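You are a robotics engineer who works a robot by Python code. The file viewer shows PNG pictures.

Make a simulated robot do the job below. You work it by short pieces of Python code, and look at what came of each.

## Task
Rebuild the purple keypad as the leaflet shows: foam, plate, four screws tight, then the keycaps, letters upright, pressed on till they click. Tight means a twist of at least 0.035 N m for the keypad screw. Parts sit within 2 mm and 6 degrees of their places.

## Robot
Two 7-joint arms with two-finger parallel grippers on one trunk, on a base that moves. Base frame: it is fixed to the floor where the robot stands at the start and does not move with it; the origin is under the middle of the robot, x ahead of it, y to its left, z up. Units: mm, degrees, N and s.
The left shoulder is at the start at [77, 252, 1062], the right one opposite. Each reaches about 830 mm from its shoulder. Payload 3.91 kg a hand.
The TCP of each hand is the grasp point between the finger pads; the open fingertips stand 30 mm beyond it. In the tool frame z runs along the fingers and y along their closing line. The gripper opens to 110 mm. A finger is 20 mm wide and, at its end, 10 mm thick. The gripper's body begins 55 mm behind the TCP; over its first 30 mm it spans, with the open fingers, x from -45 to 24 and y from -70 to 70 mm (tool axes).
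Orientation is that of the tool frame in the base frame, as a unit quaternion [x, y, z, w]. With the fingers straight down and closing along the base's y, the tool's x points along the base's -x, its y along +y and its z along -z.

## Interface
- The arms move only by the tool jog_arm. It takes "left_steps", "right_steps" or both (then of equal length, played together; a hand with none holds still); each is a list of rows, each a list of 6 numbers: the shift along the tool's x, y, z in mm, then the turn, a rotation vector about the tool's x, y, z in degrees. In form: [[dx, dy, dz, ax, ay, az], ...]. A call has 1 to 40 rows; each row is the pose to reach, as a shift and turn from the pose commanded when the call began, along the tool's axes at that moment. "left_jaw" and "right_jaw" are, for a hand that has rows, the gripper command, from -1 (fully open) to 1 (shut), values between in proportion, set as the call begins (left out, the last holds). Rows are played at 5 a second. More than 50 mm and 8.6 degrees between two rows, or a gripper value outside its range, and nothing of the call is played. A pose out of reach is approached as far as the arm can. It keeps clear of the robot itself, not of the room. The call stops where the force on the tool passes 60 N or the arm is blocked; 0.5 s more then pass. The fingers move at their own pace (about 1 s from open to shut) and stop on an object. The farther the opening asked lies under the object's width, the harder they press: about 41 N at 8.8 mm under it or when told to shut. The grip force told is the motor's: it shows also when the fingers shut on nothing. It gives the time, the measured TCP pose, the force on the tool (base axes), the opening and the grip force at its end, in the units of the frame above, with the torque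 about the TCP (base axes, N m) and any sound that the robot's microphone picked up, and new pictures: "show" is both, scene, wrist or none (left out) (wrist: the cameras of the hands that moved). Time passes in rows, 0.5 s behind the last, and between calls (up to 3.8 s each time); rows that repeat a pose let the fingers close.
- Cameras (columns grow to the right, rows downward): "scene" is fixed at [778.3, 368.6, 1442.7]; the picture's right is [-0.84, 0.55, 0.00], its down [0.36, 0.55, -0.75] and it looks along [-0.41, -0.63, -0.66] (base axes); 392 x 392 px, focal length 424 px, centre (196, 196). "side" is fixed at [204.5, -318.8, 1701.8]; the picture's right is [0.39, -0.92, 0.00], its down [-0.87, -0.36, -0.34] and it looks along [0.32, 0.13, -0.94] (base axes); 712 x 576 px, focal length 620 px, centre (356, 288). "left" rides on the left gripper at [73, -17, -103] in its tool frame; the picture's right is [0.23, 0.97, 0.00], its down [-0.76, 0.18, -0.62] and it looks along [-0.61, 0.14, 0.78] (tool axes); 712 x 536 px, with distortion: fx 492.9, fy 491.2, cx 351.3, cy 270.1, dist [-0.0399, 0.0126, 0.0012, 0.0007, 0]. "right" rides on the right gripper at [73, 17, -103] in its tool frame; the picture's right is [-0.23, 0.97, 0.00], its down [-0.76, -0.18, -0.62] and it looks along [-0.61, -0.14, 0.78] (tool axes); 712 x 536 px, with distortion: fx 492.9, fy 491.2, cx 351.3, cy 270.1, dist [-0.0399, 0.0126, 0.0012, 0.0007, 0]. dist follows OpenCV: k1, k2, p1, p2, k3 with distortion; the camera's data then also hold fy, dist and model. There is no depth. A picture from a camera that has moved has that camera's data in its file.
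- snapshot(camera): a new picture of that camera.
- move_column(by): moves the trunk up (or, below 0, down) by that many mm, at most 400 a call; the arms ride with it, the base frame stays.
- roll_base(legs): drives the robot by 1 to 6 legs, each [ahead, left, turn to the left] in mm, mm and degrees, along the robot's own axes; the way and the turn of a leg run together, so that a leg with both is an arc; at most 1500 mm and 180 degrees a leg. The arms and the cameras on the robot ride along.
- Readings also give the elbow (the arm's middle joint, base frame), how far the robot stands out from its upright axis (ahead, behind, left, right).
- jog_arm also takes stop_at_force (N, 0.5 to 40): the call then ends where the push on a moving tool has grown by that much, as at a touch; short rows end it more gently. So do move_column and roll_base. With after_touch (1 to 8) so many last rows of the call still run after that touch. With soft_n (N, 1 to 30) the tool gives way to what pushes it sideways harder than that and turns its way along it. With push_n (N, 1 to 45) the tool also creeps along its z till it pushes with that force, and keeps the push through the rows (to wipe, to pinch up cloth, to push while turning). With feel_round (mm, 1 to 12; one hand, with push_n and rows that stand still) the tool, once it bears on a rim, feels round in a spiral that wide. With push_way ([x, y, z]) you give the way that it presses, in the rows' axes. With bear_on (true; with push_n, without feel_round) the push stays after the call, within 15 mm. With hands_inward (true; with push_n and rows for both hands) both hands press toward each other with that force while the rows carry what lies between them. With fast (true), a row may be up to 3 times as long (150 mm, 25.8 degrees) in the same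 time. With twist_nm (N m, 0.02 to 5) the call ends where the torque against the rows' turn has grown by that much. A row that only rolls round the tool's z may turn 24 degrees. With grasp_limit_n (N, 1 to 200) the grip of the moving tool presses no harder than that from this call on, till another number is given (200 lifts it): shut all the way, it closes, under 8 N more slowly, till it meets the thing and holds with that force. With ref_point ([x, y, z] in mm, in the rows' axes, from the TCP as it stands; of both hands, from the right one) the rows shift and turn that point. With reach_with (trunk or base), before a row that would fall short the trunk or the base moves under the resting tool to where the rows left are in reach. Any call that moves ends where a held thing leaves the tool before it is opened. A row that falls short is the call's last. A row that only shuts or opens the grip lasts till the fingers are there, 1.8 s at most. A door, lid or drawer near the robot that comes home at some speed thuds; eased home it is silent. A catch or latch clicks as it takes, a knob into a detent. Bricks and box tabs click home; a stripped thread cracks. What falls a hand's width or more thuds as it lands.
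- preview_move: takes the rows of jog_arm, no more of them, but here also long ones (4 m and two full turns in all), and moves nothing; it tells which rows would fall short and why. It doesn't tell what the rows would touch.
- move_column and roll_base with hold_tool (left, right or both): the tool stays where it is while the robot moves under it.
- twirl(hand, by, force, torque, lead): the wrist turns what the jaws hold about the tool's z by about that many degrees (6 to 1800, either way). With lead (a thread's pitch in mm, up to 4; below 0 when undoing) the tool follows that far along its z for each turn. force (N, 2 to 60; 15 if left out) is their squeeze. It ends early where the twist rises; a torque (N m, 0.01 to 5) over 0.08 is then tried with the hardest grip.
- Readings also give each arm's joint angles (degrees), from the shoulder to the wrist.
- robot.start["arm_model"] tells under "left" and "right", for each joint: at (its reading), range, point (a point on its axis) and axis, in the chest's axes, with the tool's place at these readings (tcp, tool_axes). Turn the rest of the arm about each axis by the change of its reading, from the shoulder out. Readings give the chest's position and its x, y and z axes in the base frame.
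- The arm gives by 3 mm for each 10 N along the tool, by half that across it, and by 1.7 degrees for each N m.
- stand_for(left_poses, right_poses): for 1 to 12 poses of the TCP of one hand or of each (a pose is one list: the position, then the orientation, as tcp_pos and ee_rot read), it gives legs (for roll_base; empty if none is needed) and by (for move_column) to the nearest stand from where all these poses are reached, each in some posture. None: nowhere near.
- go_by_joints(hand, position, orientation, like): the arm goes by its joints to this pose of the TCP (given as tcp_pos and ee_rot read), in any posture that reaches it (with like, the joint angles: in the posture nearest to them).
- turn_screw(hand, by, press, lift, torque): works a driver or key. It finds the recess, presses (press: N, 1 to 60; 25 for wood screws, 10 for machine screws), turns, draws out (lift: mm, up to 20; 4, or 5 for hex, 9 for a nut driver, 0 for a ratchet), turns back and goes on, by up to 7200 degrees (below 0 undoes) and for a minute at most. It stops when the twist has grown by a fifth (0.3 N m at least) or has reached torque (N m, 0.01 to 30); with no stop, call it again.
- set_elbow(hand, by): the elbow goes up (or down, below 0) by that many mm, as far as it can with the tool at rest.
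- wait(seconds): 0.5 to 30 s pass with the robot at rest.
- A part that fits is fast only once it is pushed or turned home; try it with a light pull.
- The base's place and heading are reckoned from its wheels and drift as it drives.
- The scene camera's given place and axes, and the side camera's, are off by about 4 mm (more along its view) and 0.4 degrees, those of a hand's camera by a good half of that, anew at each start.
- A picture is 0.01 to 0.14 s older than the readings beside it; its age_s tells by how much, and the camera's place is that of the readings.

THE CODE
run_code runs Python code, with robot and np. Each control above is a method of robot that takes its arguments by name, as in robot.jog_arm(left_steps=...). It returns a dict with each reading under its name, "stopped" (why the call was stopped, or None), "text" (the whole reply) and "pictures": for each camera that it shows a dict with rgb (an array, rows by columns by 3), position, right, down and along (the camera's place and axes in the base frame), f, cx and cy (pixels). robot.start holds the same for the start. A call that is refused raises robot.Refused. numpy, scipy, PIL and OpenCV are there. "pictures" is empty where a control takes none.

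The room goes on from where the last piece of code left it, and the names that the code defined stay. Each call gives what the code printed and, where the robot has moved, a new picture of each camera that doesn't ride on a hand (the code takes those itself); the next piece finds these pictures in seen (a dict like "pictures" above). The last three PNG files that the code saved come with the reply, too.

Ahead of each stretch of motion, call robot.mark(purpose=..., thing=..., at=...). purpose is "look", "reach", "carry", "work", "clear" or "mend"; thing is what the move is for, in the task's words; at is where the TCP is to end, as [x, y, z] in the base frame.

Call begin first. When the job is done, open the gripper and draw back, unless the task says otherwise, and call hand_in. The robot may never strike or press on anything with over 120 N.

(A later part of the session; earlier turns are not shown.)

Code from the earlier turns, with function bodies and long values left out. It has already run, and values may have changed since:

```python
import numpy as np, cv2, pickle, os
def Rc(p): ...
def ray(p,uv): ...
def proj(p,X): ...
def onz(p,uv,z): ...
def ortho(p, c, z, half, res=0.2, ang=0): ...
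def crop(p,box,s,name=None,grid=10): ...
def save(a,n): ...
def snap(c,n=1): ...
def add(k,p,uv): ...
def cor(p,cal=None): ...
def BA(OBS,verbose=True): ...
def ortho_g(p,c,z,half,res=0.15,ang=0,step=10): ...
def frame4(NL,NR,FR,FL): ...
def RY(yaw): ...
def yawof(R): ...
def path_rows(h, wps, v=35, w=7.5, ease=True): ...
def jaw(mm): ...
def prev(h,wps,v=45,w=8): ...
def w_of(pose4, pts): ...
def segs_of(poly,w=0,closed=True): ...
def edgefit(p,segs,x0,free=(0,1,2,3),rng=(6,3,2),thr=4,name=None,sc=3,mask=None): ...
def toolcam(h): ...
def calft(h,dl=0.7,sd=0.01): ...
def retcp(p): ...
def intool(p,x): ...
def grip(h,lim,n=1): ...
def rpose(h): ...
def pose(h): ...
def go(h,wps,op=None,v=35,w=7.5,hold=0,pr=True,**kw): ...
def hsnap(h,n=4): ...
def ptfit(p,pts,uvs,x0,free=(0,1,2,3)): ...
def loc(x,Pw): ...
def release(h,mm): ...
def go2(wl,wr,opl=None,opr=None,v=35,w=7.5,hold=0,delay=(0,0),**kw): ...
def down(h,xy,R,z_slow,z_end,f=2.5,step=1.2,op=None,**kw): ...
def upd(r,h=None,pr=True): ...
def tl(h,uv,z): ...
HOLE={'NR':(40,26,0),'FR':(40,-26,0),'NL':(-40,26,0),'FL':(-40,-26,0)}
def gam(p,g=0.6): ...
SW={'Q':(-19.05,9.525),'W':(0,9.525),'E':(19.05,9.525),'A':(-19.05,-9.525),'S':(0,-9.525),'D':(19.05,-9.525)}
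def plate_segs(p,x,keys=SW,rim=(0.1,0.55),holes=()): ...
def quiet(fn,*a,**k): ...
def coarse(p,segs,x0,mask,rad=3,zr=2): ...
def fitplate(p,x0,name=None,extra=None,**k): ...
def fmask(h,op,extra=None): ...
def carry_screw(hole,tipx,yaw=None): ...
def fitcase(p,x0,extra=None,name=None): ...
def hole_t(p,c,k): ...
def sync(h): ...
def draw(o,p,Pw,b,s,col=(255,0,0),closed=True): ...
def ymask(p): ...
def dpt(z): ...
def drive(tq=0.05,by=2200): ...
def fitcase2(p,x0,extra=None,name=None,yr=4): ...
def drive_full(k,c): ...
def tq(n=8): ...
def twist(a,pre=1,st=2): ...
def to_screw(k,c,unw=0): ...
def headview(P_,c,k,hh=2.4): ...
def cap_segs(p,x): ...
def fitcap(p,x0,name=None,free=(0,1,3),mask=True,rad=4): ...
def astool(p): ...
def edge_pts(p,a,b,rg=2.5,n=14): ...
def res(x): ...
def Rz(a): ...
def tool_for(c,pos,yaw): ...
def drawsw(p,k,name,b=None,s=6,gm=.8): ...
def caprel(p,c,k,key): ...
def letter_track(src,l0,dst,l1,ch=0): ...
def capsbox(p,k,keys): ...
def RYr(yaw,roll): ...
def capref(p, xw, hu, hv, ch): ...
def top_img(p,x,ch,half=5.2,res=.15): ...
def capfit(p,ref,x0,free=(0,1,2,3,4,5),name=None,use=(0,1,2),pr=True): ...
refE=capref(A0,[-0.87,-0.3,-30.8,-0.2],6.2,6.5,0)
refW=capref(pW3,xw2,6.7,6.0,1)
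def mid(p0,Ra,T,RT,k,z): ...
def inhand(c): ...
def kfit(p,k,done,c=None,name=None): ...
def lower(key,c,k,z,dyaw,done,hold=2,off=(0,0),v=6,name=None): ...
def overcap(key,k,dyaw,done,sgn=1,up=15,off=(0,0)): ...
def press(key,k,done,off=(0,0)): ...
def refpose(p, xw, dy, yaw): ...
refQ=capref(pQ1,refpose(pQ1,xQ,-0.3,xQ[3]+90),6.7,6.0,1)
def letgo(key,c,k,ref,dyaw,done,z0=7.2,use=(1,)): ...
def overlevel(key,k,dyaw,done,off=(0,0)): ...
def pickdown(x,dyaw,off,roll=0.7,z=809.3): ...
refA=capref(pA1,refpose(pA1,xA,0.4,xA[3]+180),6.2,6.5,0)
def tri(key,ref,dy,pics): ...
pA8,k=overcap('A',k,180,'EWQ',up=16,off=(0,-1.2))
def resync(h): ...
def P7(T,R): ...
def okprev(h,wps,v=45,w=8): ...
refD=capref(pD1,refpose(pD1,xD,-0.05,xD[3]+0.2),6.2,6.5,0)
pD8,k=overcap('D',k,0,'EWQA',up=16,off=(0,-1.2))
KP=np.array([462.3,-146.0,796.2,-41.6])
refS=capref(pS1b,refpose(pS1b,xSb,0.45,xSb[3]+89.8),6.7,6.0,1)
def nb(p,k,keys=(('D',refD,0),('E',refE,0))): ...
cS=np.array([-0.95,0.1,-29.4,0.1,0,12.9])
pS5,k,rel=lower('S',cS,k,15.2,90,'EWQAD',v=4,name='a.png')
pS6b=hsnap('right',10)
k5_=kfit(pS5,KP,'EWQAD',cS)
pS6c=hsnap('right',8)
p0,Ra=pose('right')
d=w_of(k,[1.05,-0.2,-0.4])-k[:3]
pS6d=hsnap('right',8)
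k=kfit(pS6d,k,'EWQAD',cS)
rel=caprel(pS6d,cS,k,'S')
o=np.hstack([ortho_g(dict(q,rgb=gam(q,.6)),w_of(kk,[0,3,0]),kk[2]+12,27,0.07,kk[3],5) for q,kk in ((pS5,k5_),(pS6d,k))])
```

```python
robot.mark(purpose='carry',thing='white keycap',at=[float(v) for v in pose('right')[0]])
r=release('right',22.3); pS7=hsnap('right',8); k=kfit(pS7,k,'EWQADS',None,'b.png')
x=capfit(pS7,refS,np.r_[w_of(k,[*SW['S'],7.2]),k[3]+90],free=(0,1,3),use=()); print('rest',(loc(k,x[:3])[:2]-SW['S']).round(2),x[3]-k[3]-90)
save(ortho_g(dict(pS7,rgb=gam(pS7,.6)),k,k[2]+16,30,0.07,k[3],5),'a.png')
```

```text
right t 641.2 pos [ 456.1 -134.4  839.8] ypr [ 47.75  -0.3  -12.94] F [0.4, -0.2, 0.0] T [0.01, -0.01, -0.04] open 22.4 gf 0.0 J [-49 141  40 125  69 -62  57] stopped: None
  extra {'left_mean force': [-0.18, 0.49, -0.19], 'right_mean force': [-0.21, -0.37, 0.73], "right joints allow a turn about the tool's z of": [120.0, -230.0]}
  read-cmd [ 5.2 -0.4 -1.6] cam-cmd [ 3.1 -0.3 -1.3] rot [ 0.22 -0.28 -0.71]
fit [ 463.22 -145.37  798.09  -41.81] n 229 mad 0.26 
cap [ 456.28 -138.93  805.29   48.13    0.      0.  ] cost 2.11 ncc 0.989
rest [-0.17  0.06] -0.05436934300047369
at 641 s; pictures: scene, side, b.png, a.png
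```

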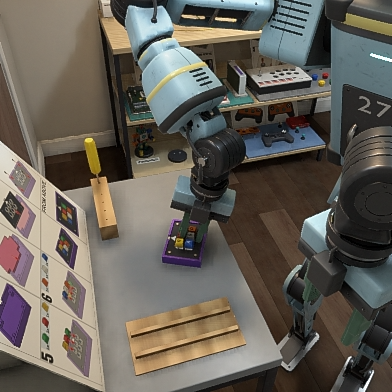

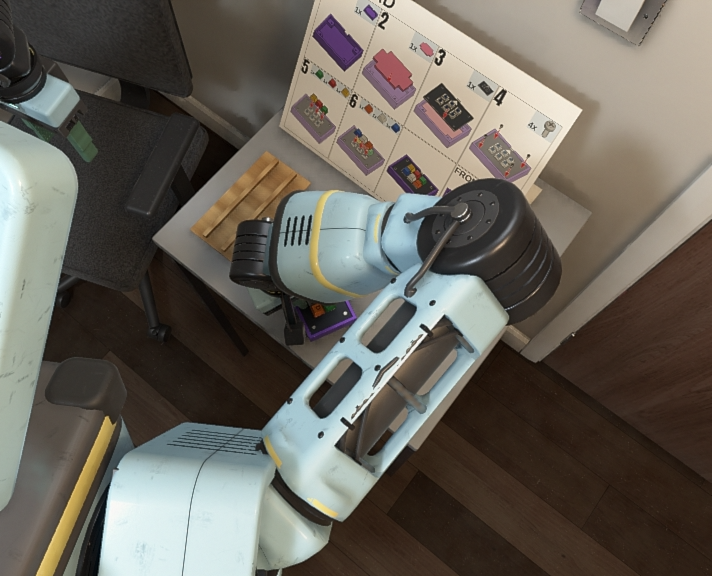

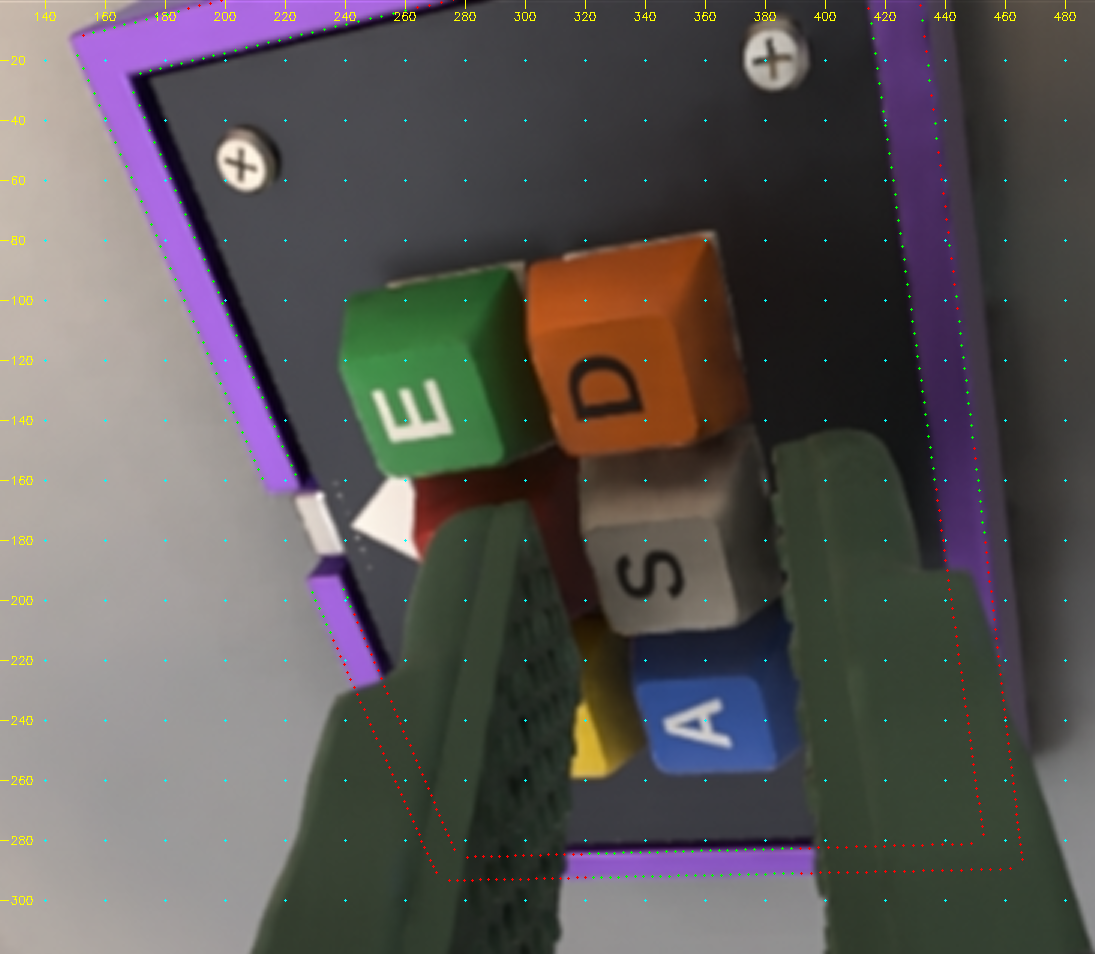

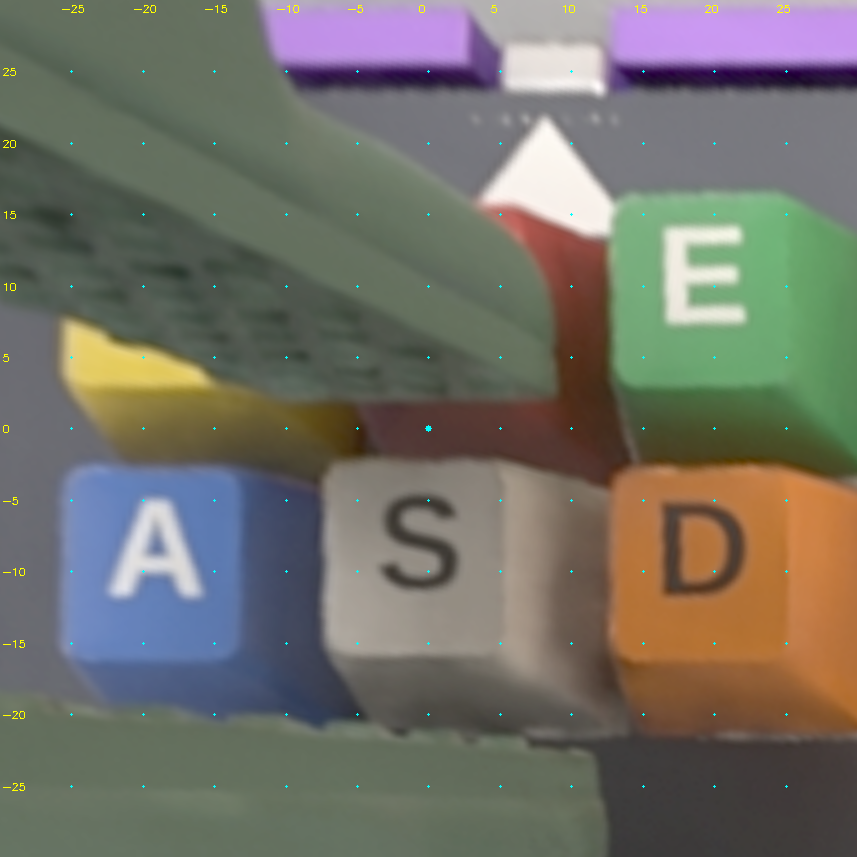

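```python
robot.mark(purpose='work',thing='white keycap',at=[float(v) for v in w_of(k,[*SW['S'],43.6])])
pS8,k=overcap('S',k,90,'EWQAD',sgn=-1,up=12,off=(0,-1.5))
d=loc(k,pS8['tcp'])-[*SW['S'],30.7]
crop(gam(pS8,.6),(260,80,420,220),6,'a.png')
```

```text
right t 642.1 pos [ 451.7 -132.9  852.1] ypr [ 47.55  -0.43 -12.99] F [-0.3, 0.8, -0.9] T [-0.01, -0.01, -0.01] open 22.4 gf 0.2 J [-47 140  41 126  70 -62  57] stopped: None
  extra {"right joints allow a turn about the tool's z of": [120.0, -230.0]}
right t 643.2 pos [ 459.1 -137.2  848.1] ypr [47.65 -0.06 -0.15] F [-0.8, -0.2, 0.3] T [0.0, -0.03, 0.01] open 0.0 gf 29.1 J [-48 133  43 121  83 -55  39] stopped: None
  extra {'left_mean force': [-0.2, -0.02, 0.24], 'right_mean force': [0.14, 0.09, -0.05], "right joints allow a turn about the tool's z of": [130.0, -210.0]}
  read-cmd [ 4.1  0.8 -0.8] cam-cmd [ 2.8  0.9 -0.9] rot [-0.09 -0.1  -0.66]
fit [ 462.62 -145.31  797.58  -42.03] n 344 mad 0.27 
[-0.32 -1.01 20.61]
at 643 s; pictures: scene, side, b.png, a.png
```

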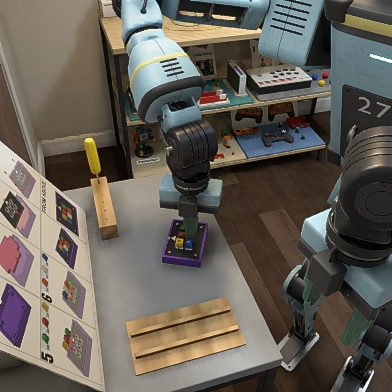

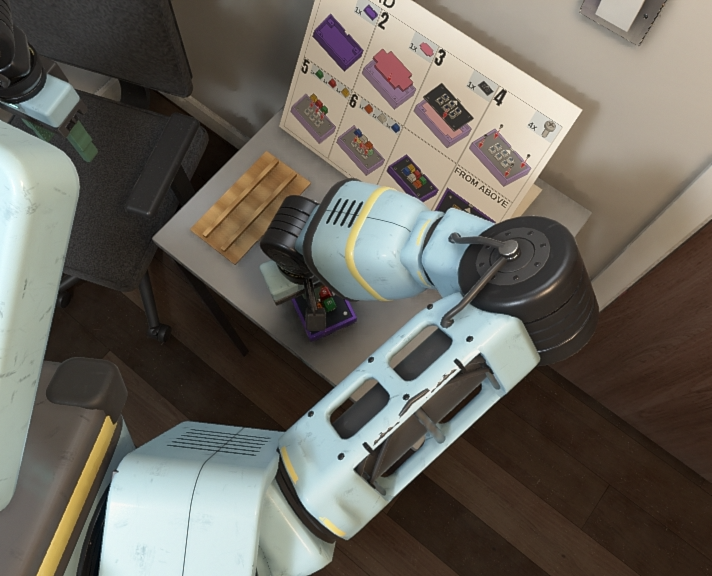

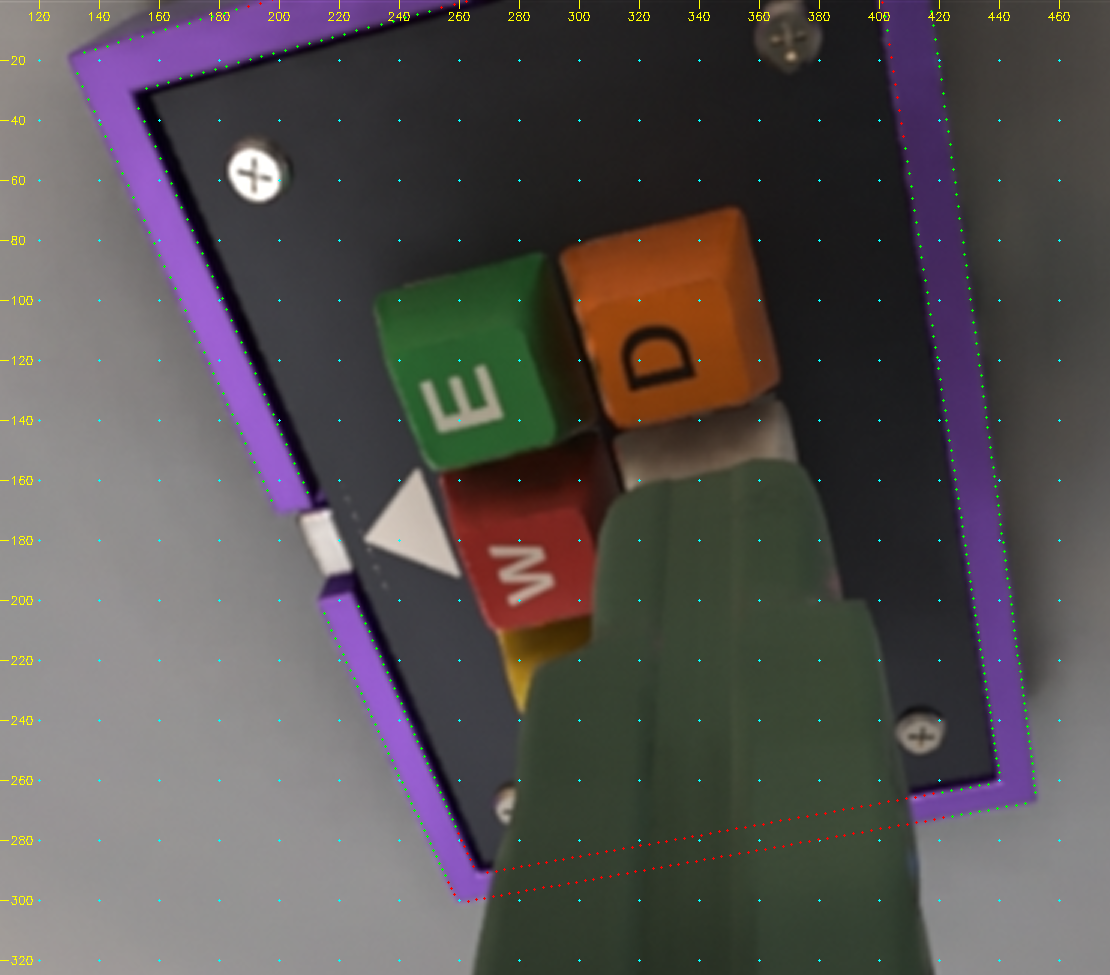

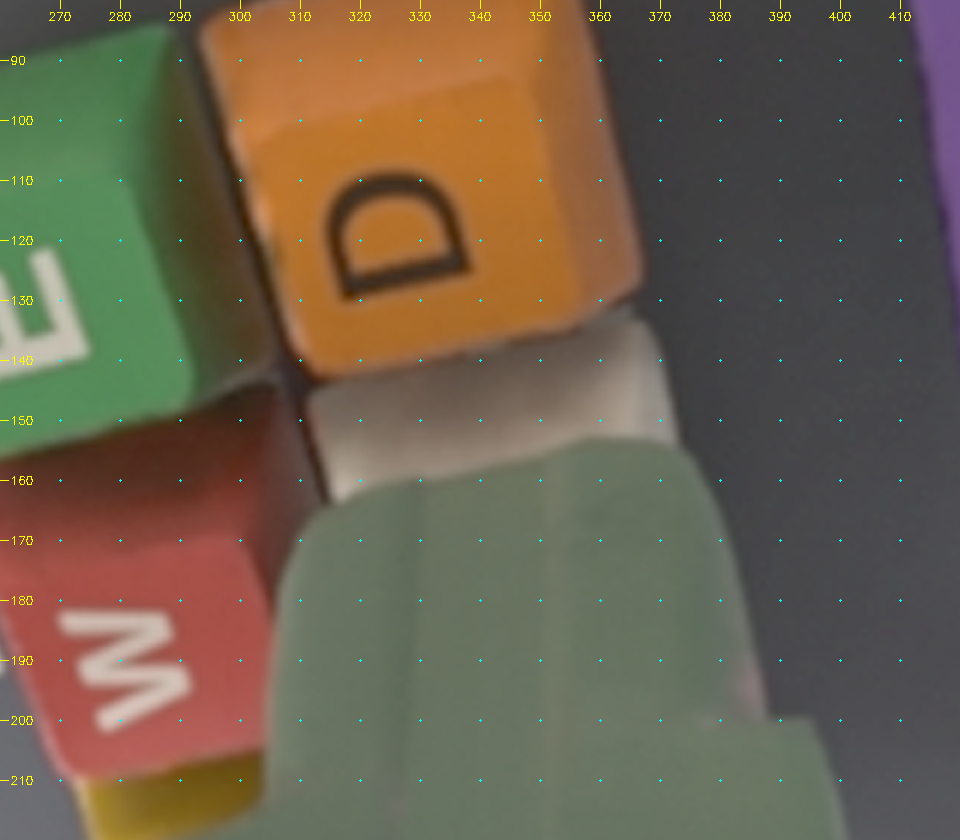

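```python
nb(pS8,k,(('D',refD,0),('E',refE,0),('W',refW,90)))
r=press('S',k,'EWQAD',off=(-0.1,-1.3))
```

```text
D [0.42 0.05] -0.35
  E [0.63 0.18] 0.75
  W [0.23 0.22] 0.88
right t 645.2 pos [ 458.1 -138.6  840.1] ypr [47.54 -0.07 -0.41] F [0.8, -1.0, 13.4] T [-0.03, -0.02, -0.01] open 0.0 gf 28.7 J [-49 133  42 120  82 -54  40] stopped: None
  extra {"right joints allow a turn about the tool's z of": [130.0, -210.0], 'heard': 'snap, click'}
  rows z [846.4 845.1 843.8 842.5 841.2 839.9 838.6 837.3 836. ]
  read-cmd [ 3.5 -0.6  4.1] cam-cmd [ 2.5 -1.2  5.2] rot [-0.31 -0.41 -0.64]
fit [ 462.68 -144.53  792.57  -42.03] n 350 mad 0.28 
[ 0.53 -0.82 12.72]
at 645 s; pictures: scene, side, c.png
```

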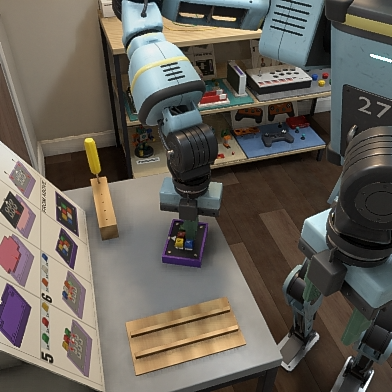

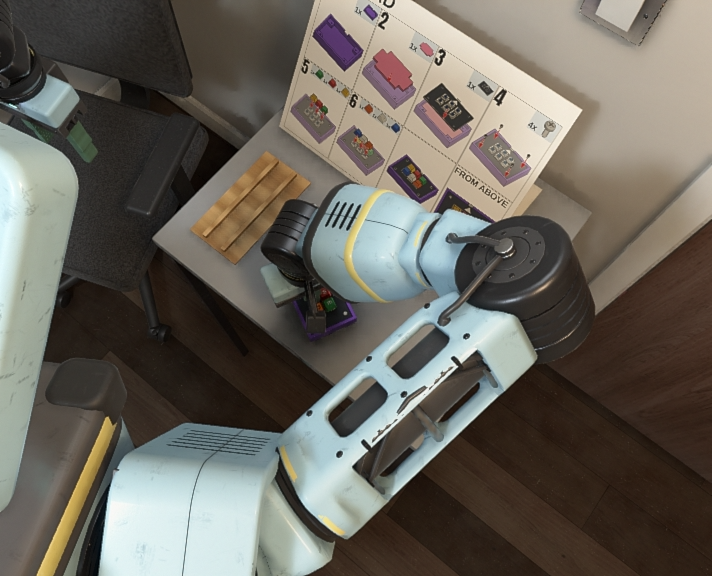

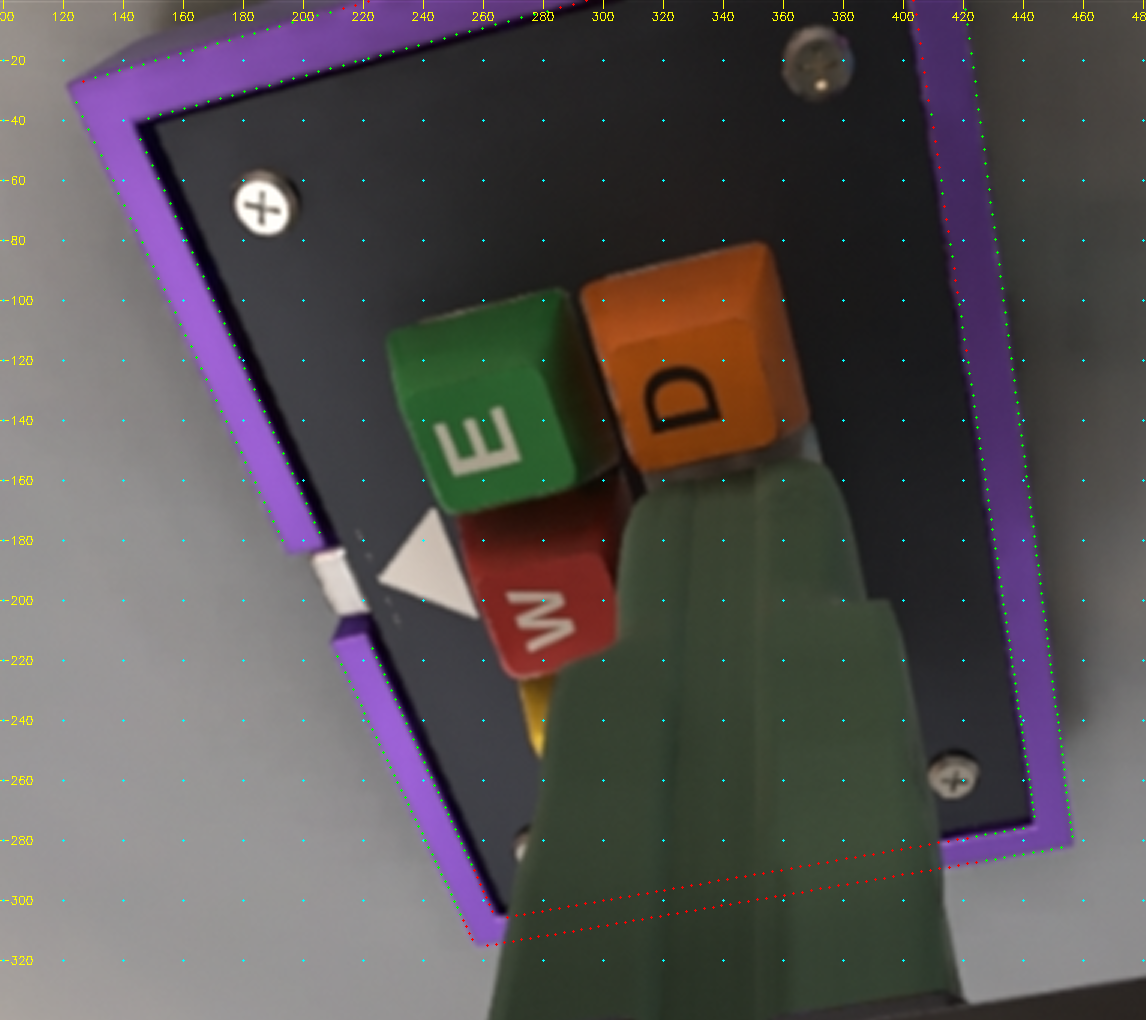

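```python
p0,Ra=pose('right'); robot.mark(purpose='clear',thing='keypad',at=[450.,-250.,950.])
r=go('right',[(p0+[0,0,16],Ra)],v=9)
r=go('right',[(p0+[3,-3,45],Ra)],v=15,op=80,hold=2)
pF=hsnap('right',10); kF=kfit(pF,k,'EWQADS'); save(pF['rgb'],'b.png')
nb(pF,kF,(('Q',refQ,90),('W',refW,90),('E',refE,0),('A',refA,180),('S',refS,90),('D',refD,0)))
save(ortho_g(dict(pF,rgb=gam(pF,.7)),kF,kF[2]+15.9,56,0.1,kF[3],10),'a.png')
```

```text
right t 646.3 pos [ 458.5 -138.6  851.4] ypr [47.65  0.03 -0.36] F [-0.3, 0.2, -0.7] T [-0.01, -0.01, -0.01] open 0.0 gf 28.6 J [-47 133  42 121  83 -55  39] stopped: None
  extra {"right joints allow a turn about the tool's z of": [130.0, -210.0]}
right t 647.4 pos [ 461.1 -141.5  880.5] ypr [47.54  0.03 -0.36] F [-0.3, -0.5, 0.1] T [0.0, 0.02, -0.01] open 80.3 gf 0.1 J [-43 131  43 123  87 -58  36] stopped: None
  extra {'left_mean force': [-0.46, -0.09, -0.01], 'right_mean force': [-0.41, -0.18, 0.19], "right joints allow a turn about the tool's z of": [130.0, -200.0]}
  read-cmd [ 3.5 -0.5 -0.5] cam-cmd [ 1.6 -0.8 -1.4] rot [-0.18 -0.23 -0.59]
fit [ 462.87 -143.63  797.12  -41.89] n 428 mad 0.25 
  Q [0.12 0.25] 1.17
  W [0.18 0.24] 0.81
  E [0.61 0.19] 0.85
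  A [-0.03  0.08] -0.29
  S [0.27 0.1 ] 0.25
  D [0.4  0.04] 0.34
at 647 s; pictures: scene, side, b.png, a.png
```

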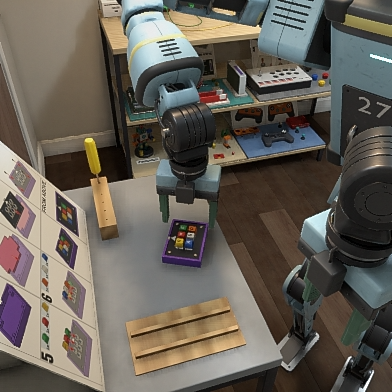

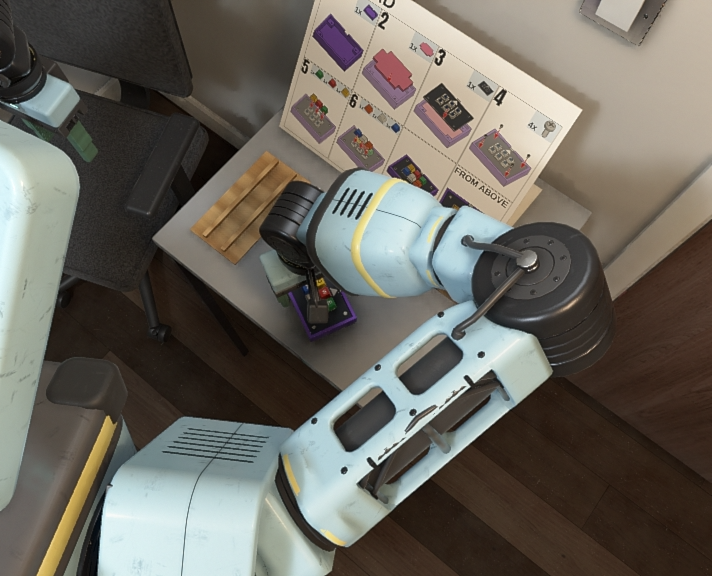

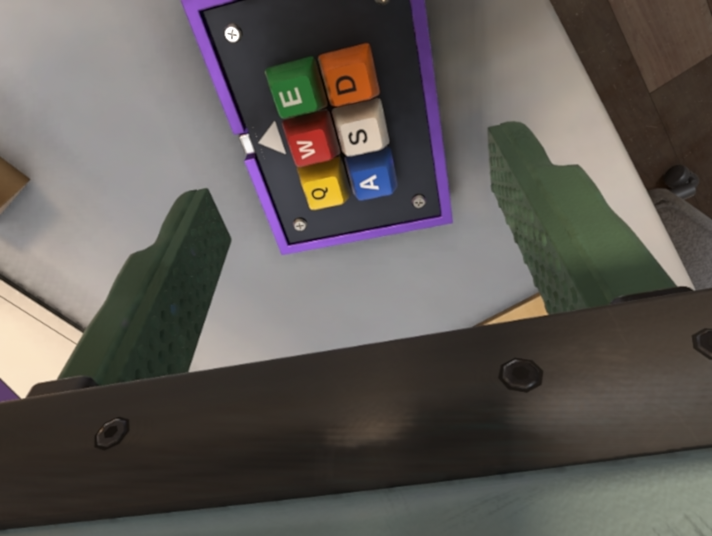

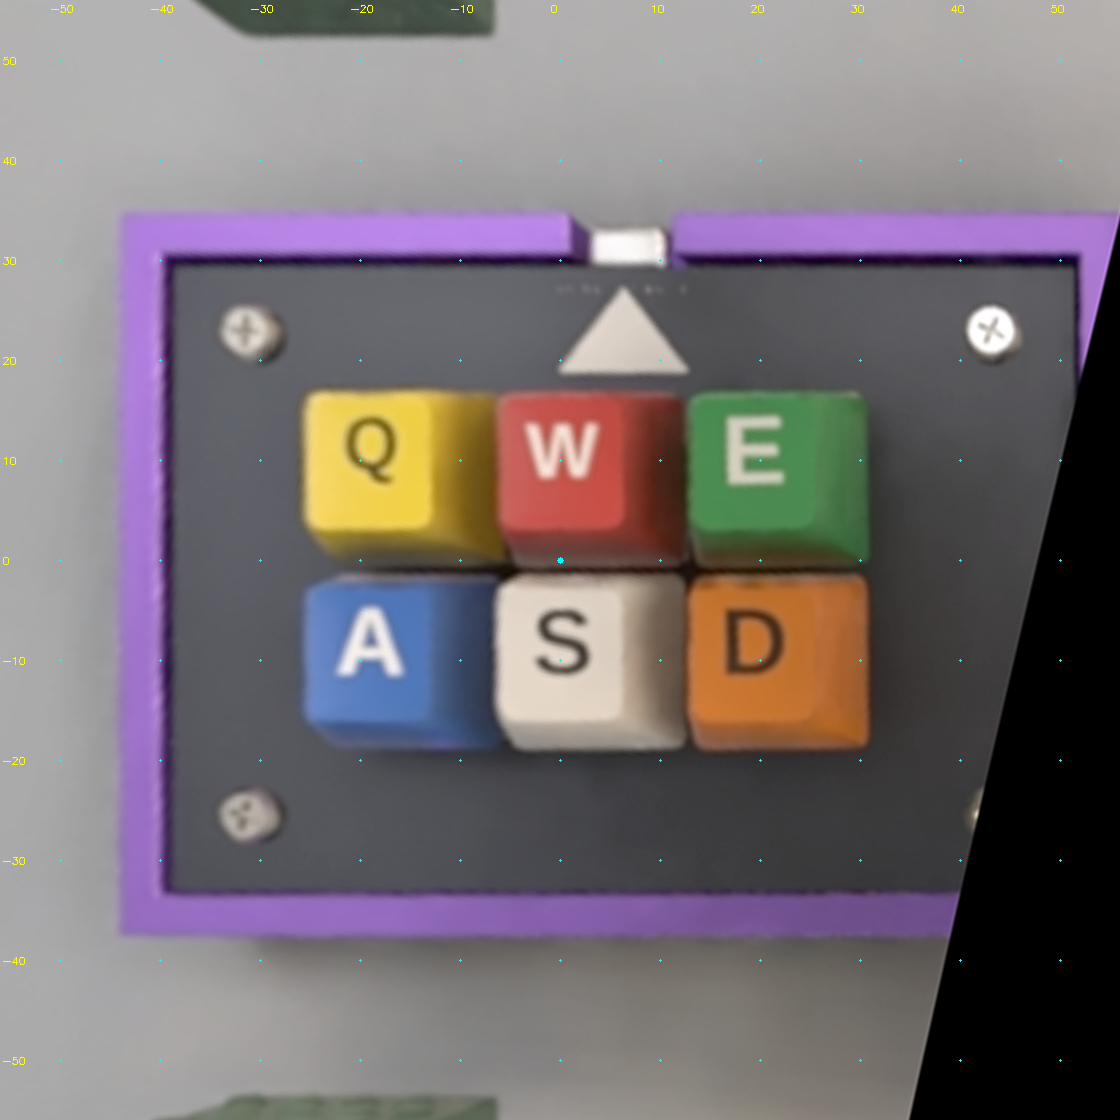

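```python
p0,Ra=pose('right')
wps=[(np.r_[455,-190,950],Ra),(np.r_[455,-300,1010],Ra)]
if okprev('right',wps):
    robot.mark(purpose='clear',thing='keypad',at=[455.,-300.,1010.])
    r=go('right',wps,hold=1)
s=snap('side',10); s0=robot.start['pictures']['side']
save(np.hstack([crop(q,(180,120,540,420),2.2,None,0) for q in (s0,s)]),'a.png')
save(np.hstack([crop(s,(425,180,505,260),8,None,0),crop(s,(280,260,360,340),8,None,0)]),'b.png')
# screw heads drawn at the seated height, in two earlier close views
outs=[]
for q,done in ((pD8,'EWQAD'),(pA8,'EWQA'),(pS8,'EWQADS')):
    kk=kfit(q,np.array([462.3,-146,797,-41.7]),done); row=[]
    for h_,m in HOLE.items():
        u=proj(cor(q),w_of(kk,[*m[:2],1])).astype(int); b=(u[0]-22,u[1]-22,u[0]+22,u[1]+22); o=crop(gam(q,.6),b,6,None,0)
        draw(o,q,w_of(kk,[[m[0]+2.8*np.cos(a),m[1]+2.8*np.sin(a),2.4] for a in np.linspace(0,6.28,24)]),b,6); row.append(o)
    outs.append(np.hstack(row))
save(np.vstack(outs),'c.png')
```

```text
every row is in reach
right t 649.4 pos [ 456.5 -300.8 1010.1] ypr [47.65 -0.21 -0.09] F [-0.1, 0.6, -0.4] T [0.01, 0.03, -0.03] open 80.3 gf 0.0 J [-10  94  40 127  96 -93   7] stopped: None
  extra {"right joints allow a turn about the tool's z of": [160.0, -170.0]}
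fit [ 462.57 -146.4   795.73  -41.6 ] n 481 mad 0.25 
fit [ 461.81 -146.37  797.44  -41.64] n 392 mad 0.26 
fit [ 459.76 -148.53  797.48  -41.99] n 306 mad 0.36
at 649 s; pictures: scene, side, a.png, b.png, c.png
```

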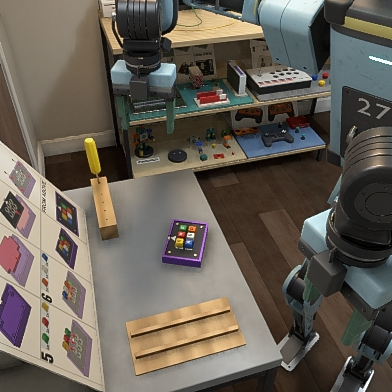

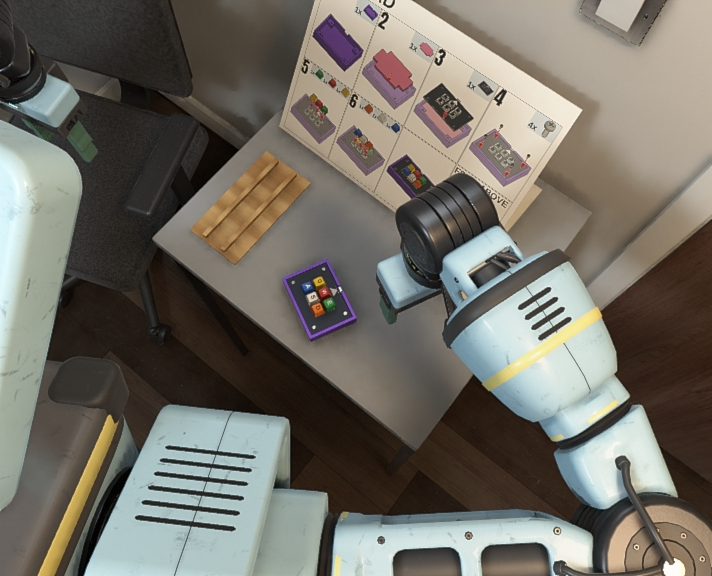

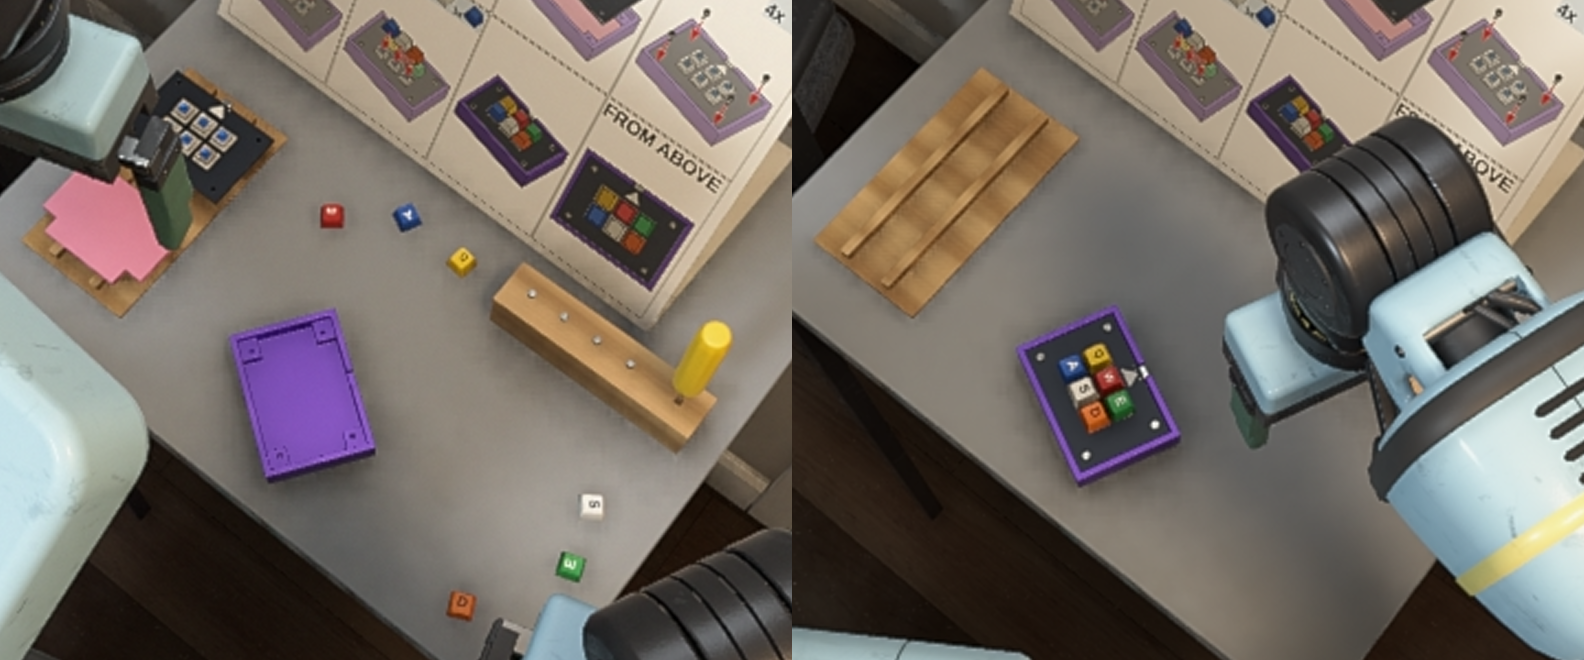

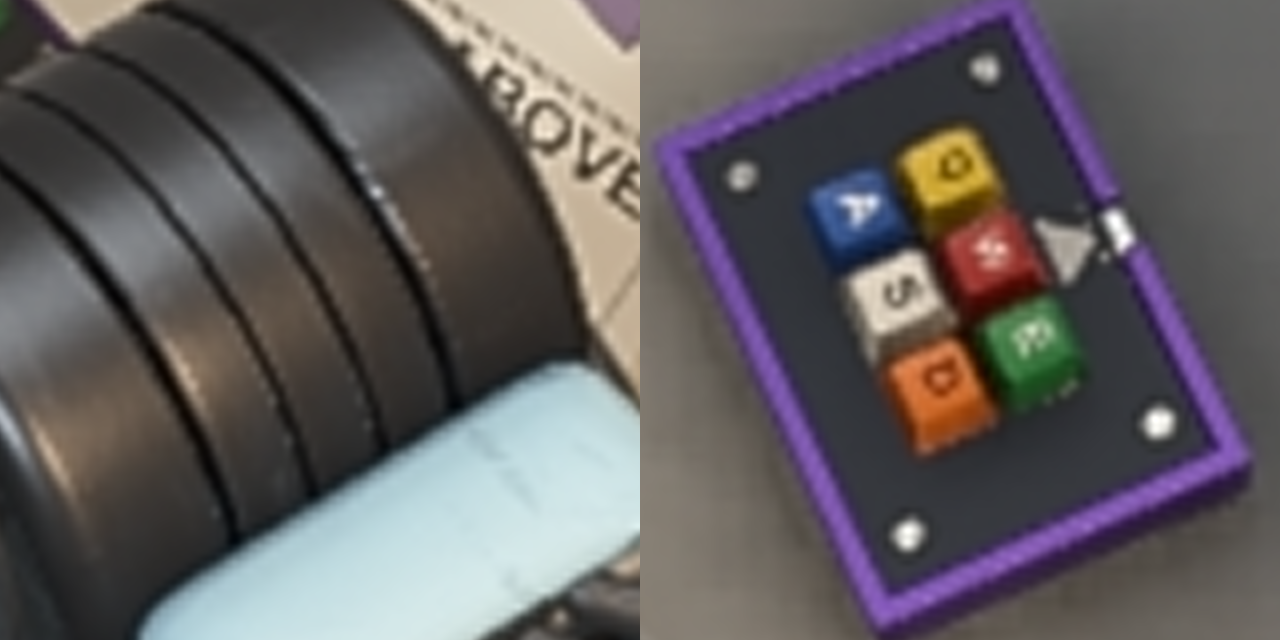

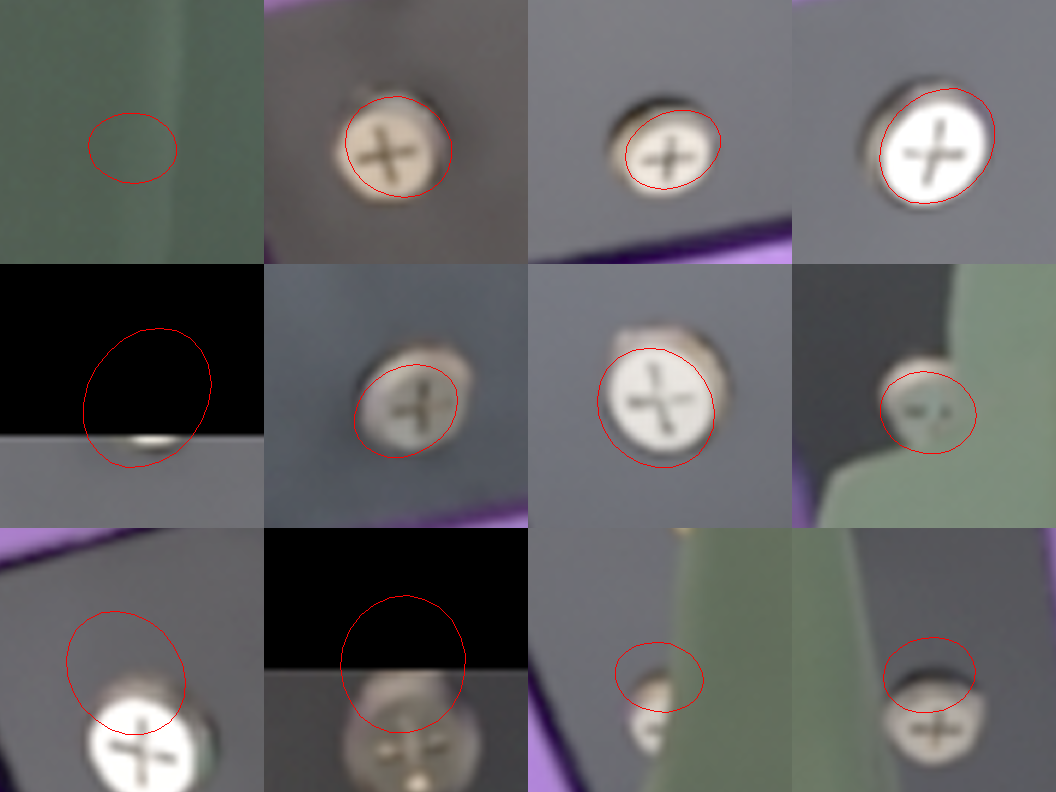

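Request:
hand_in()

```text
Handed in.
```

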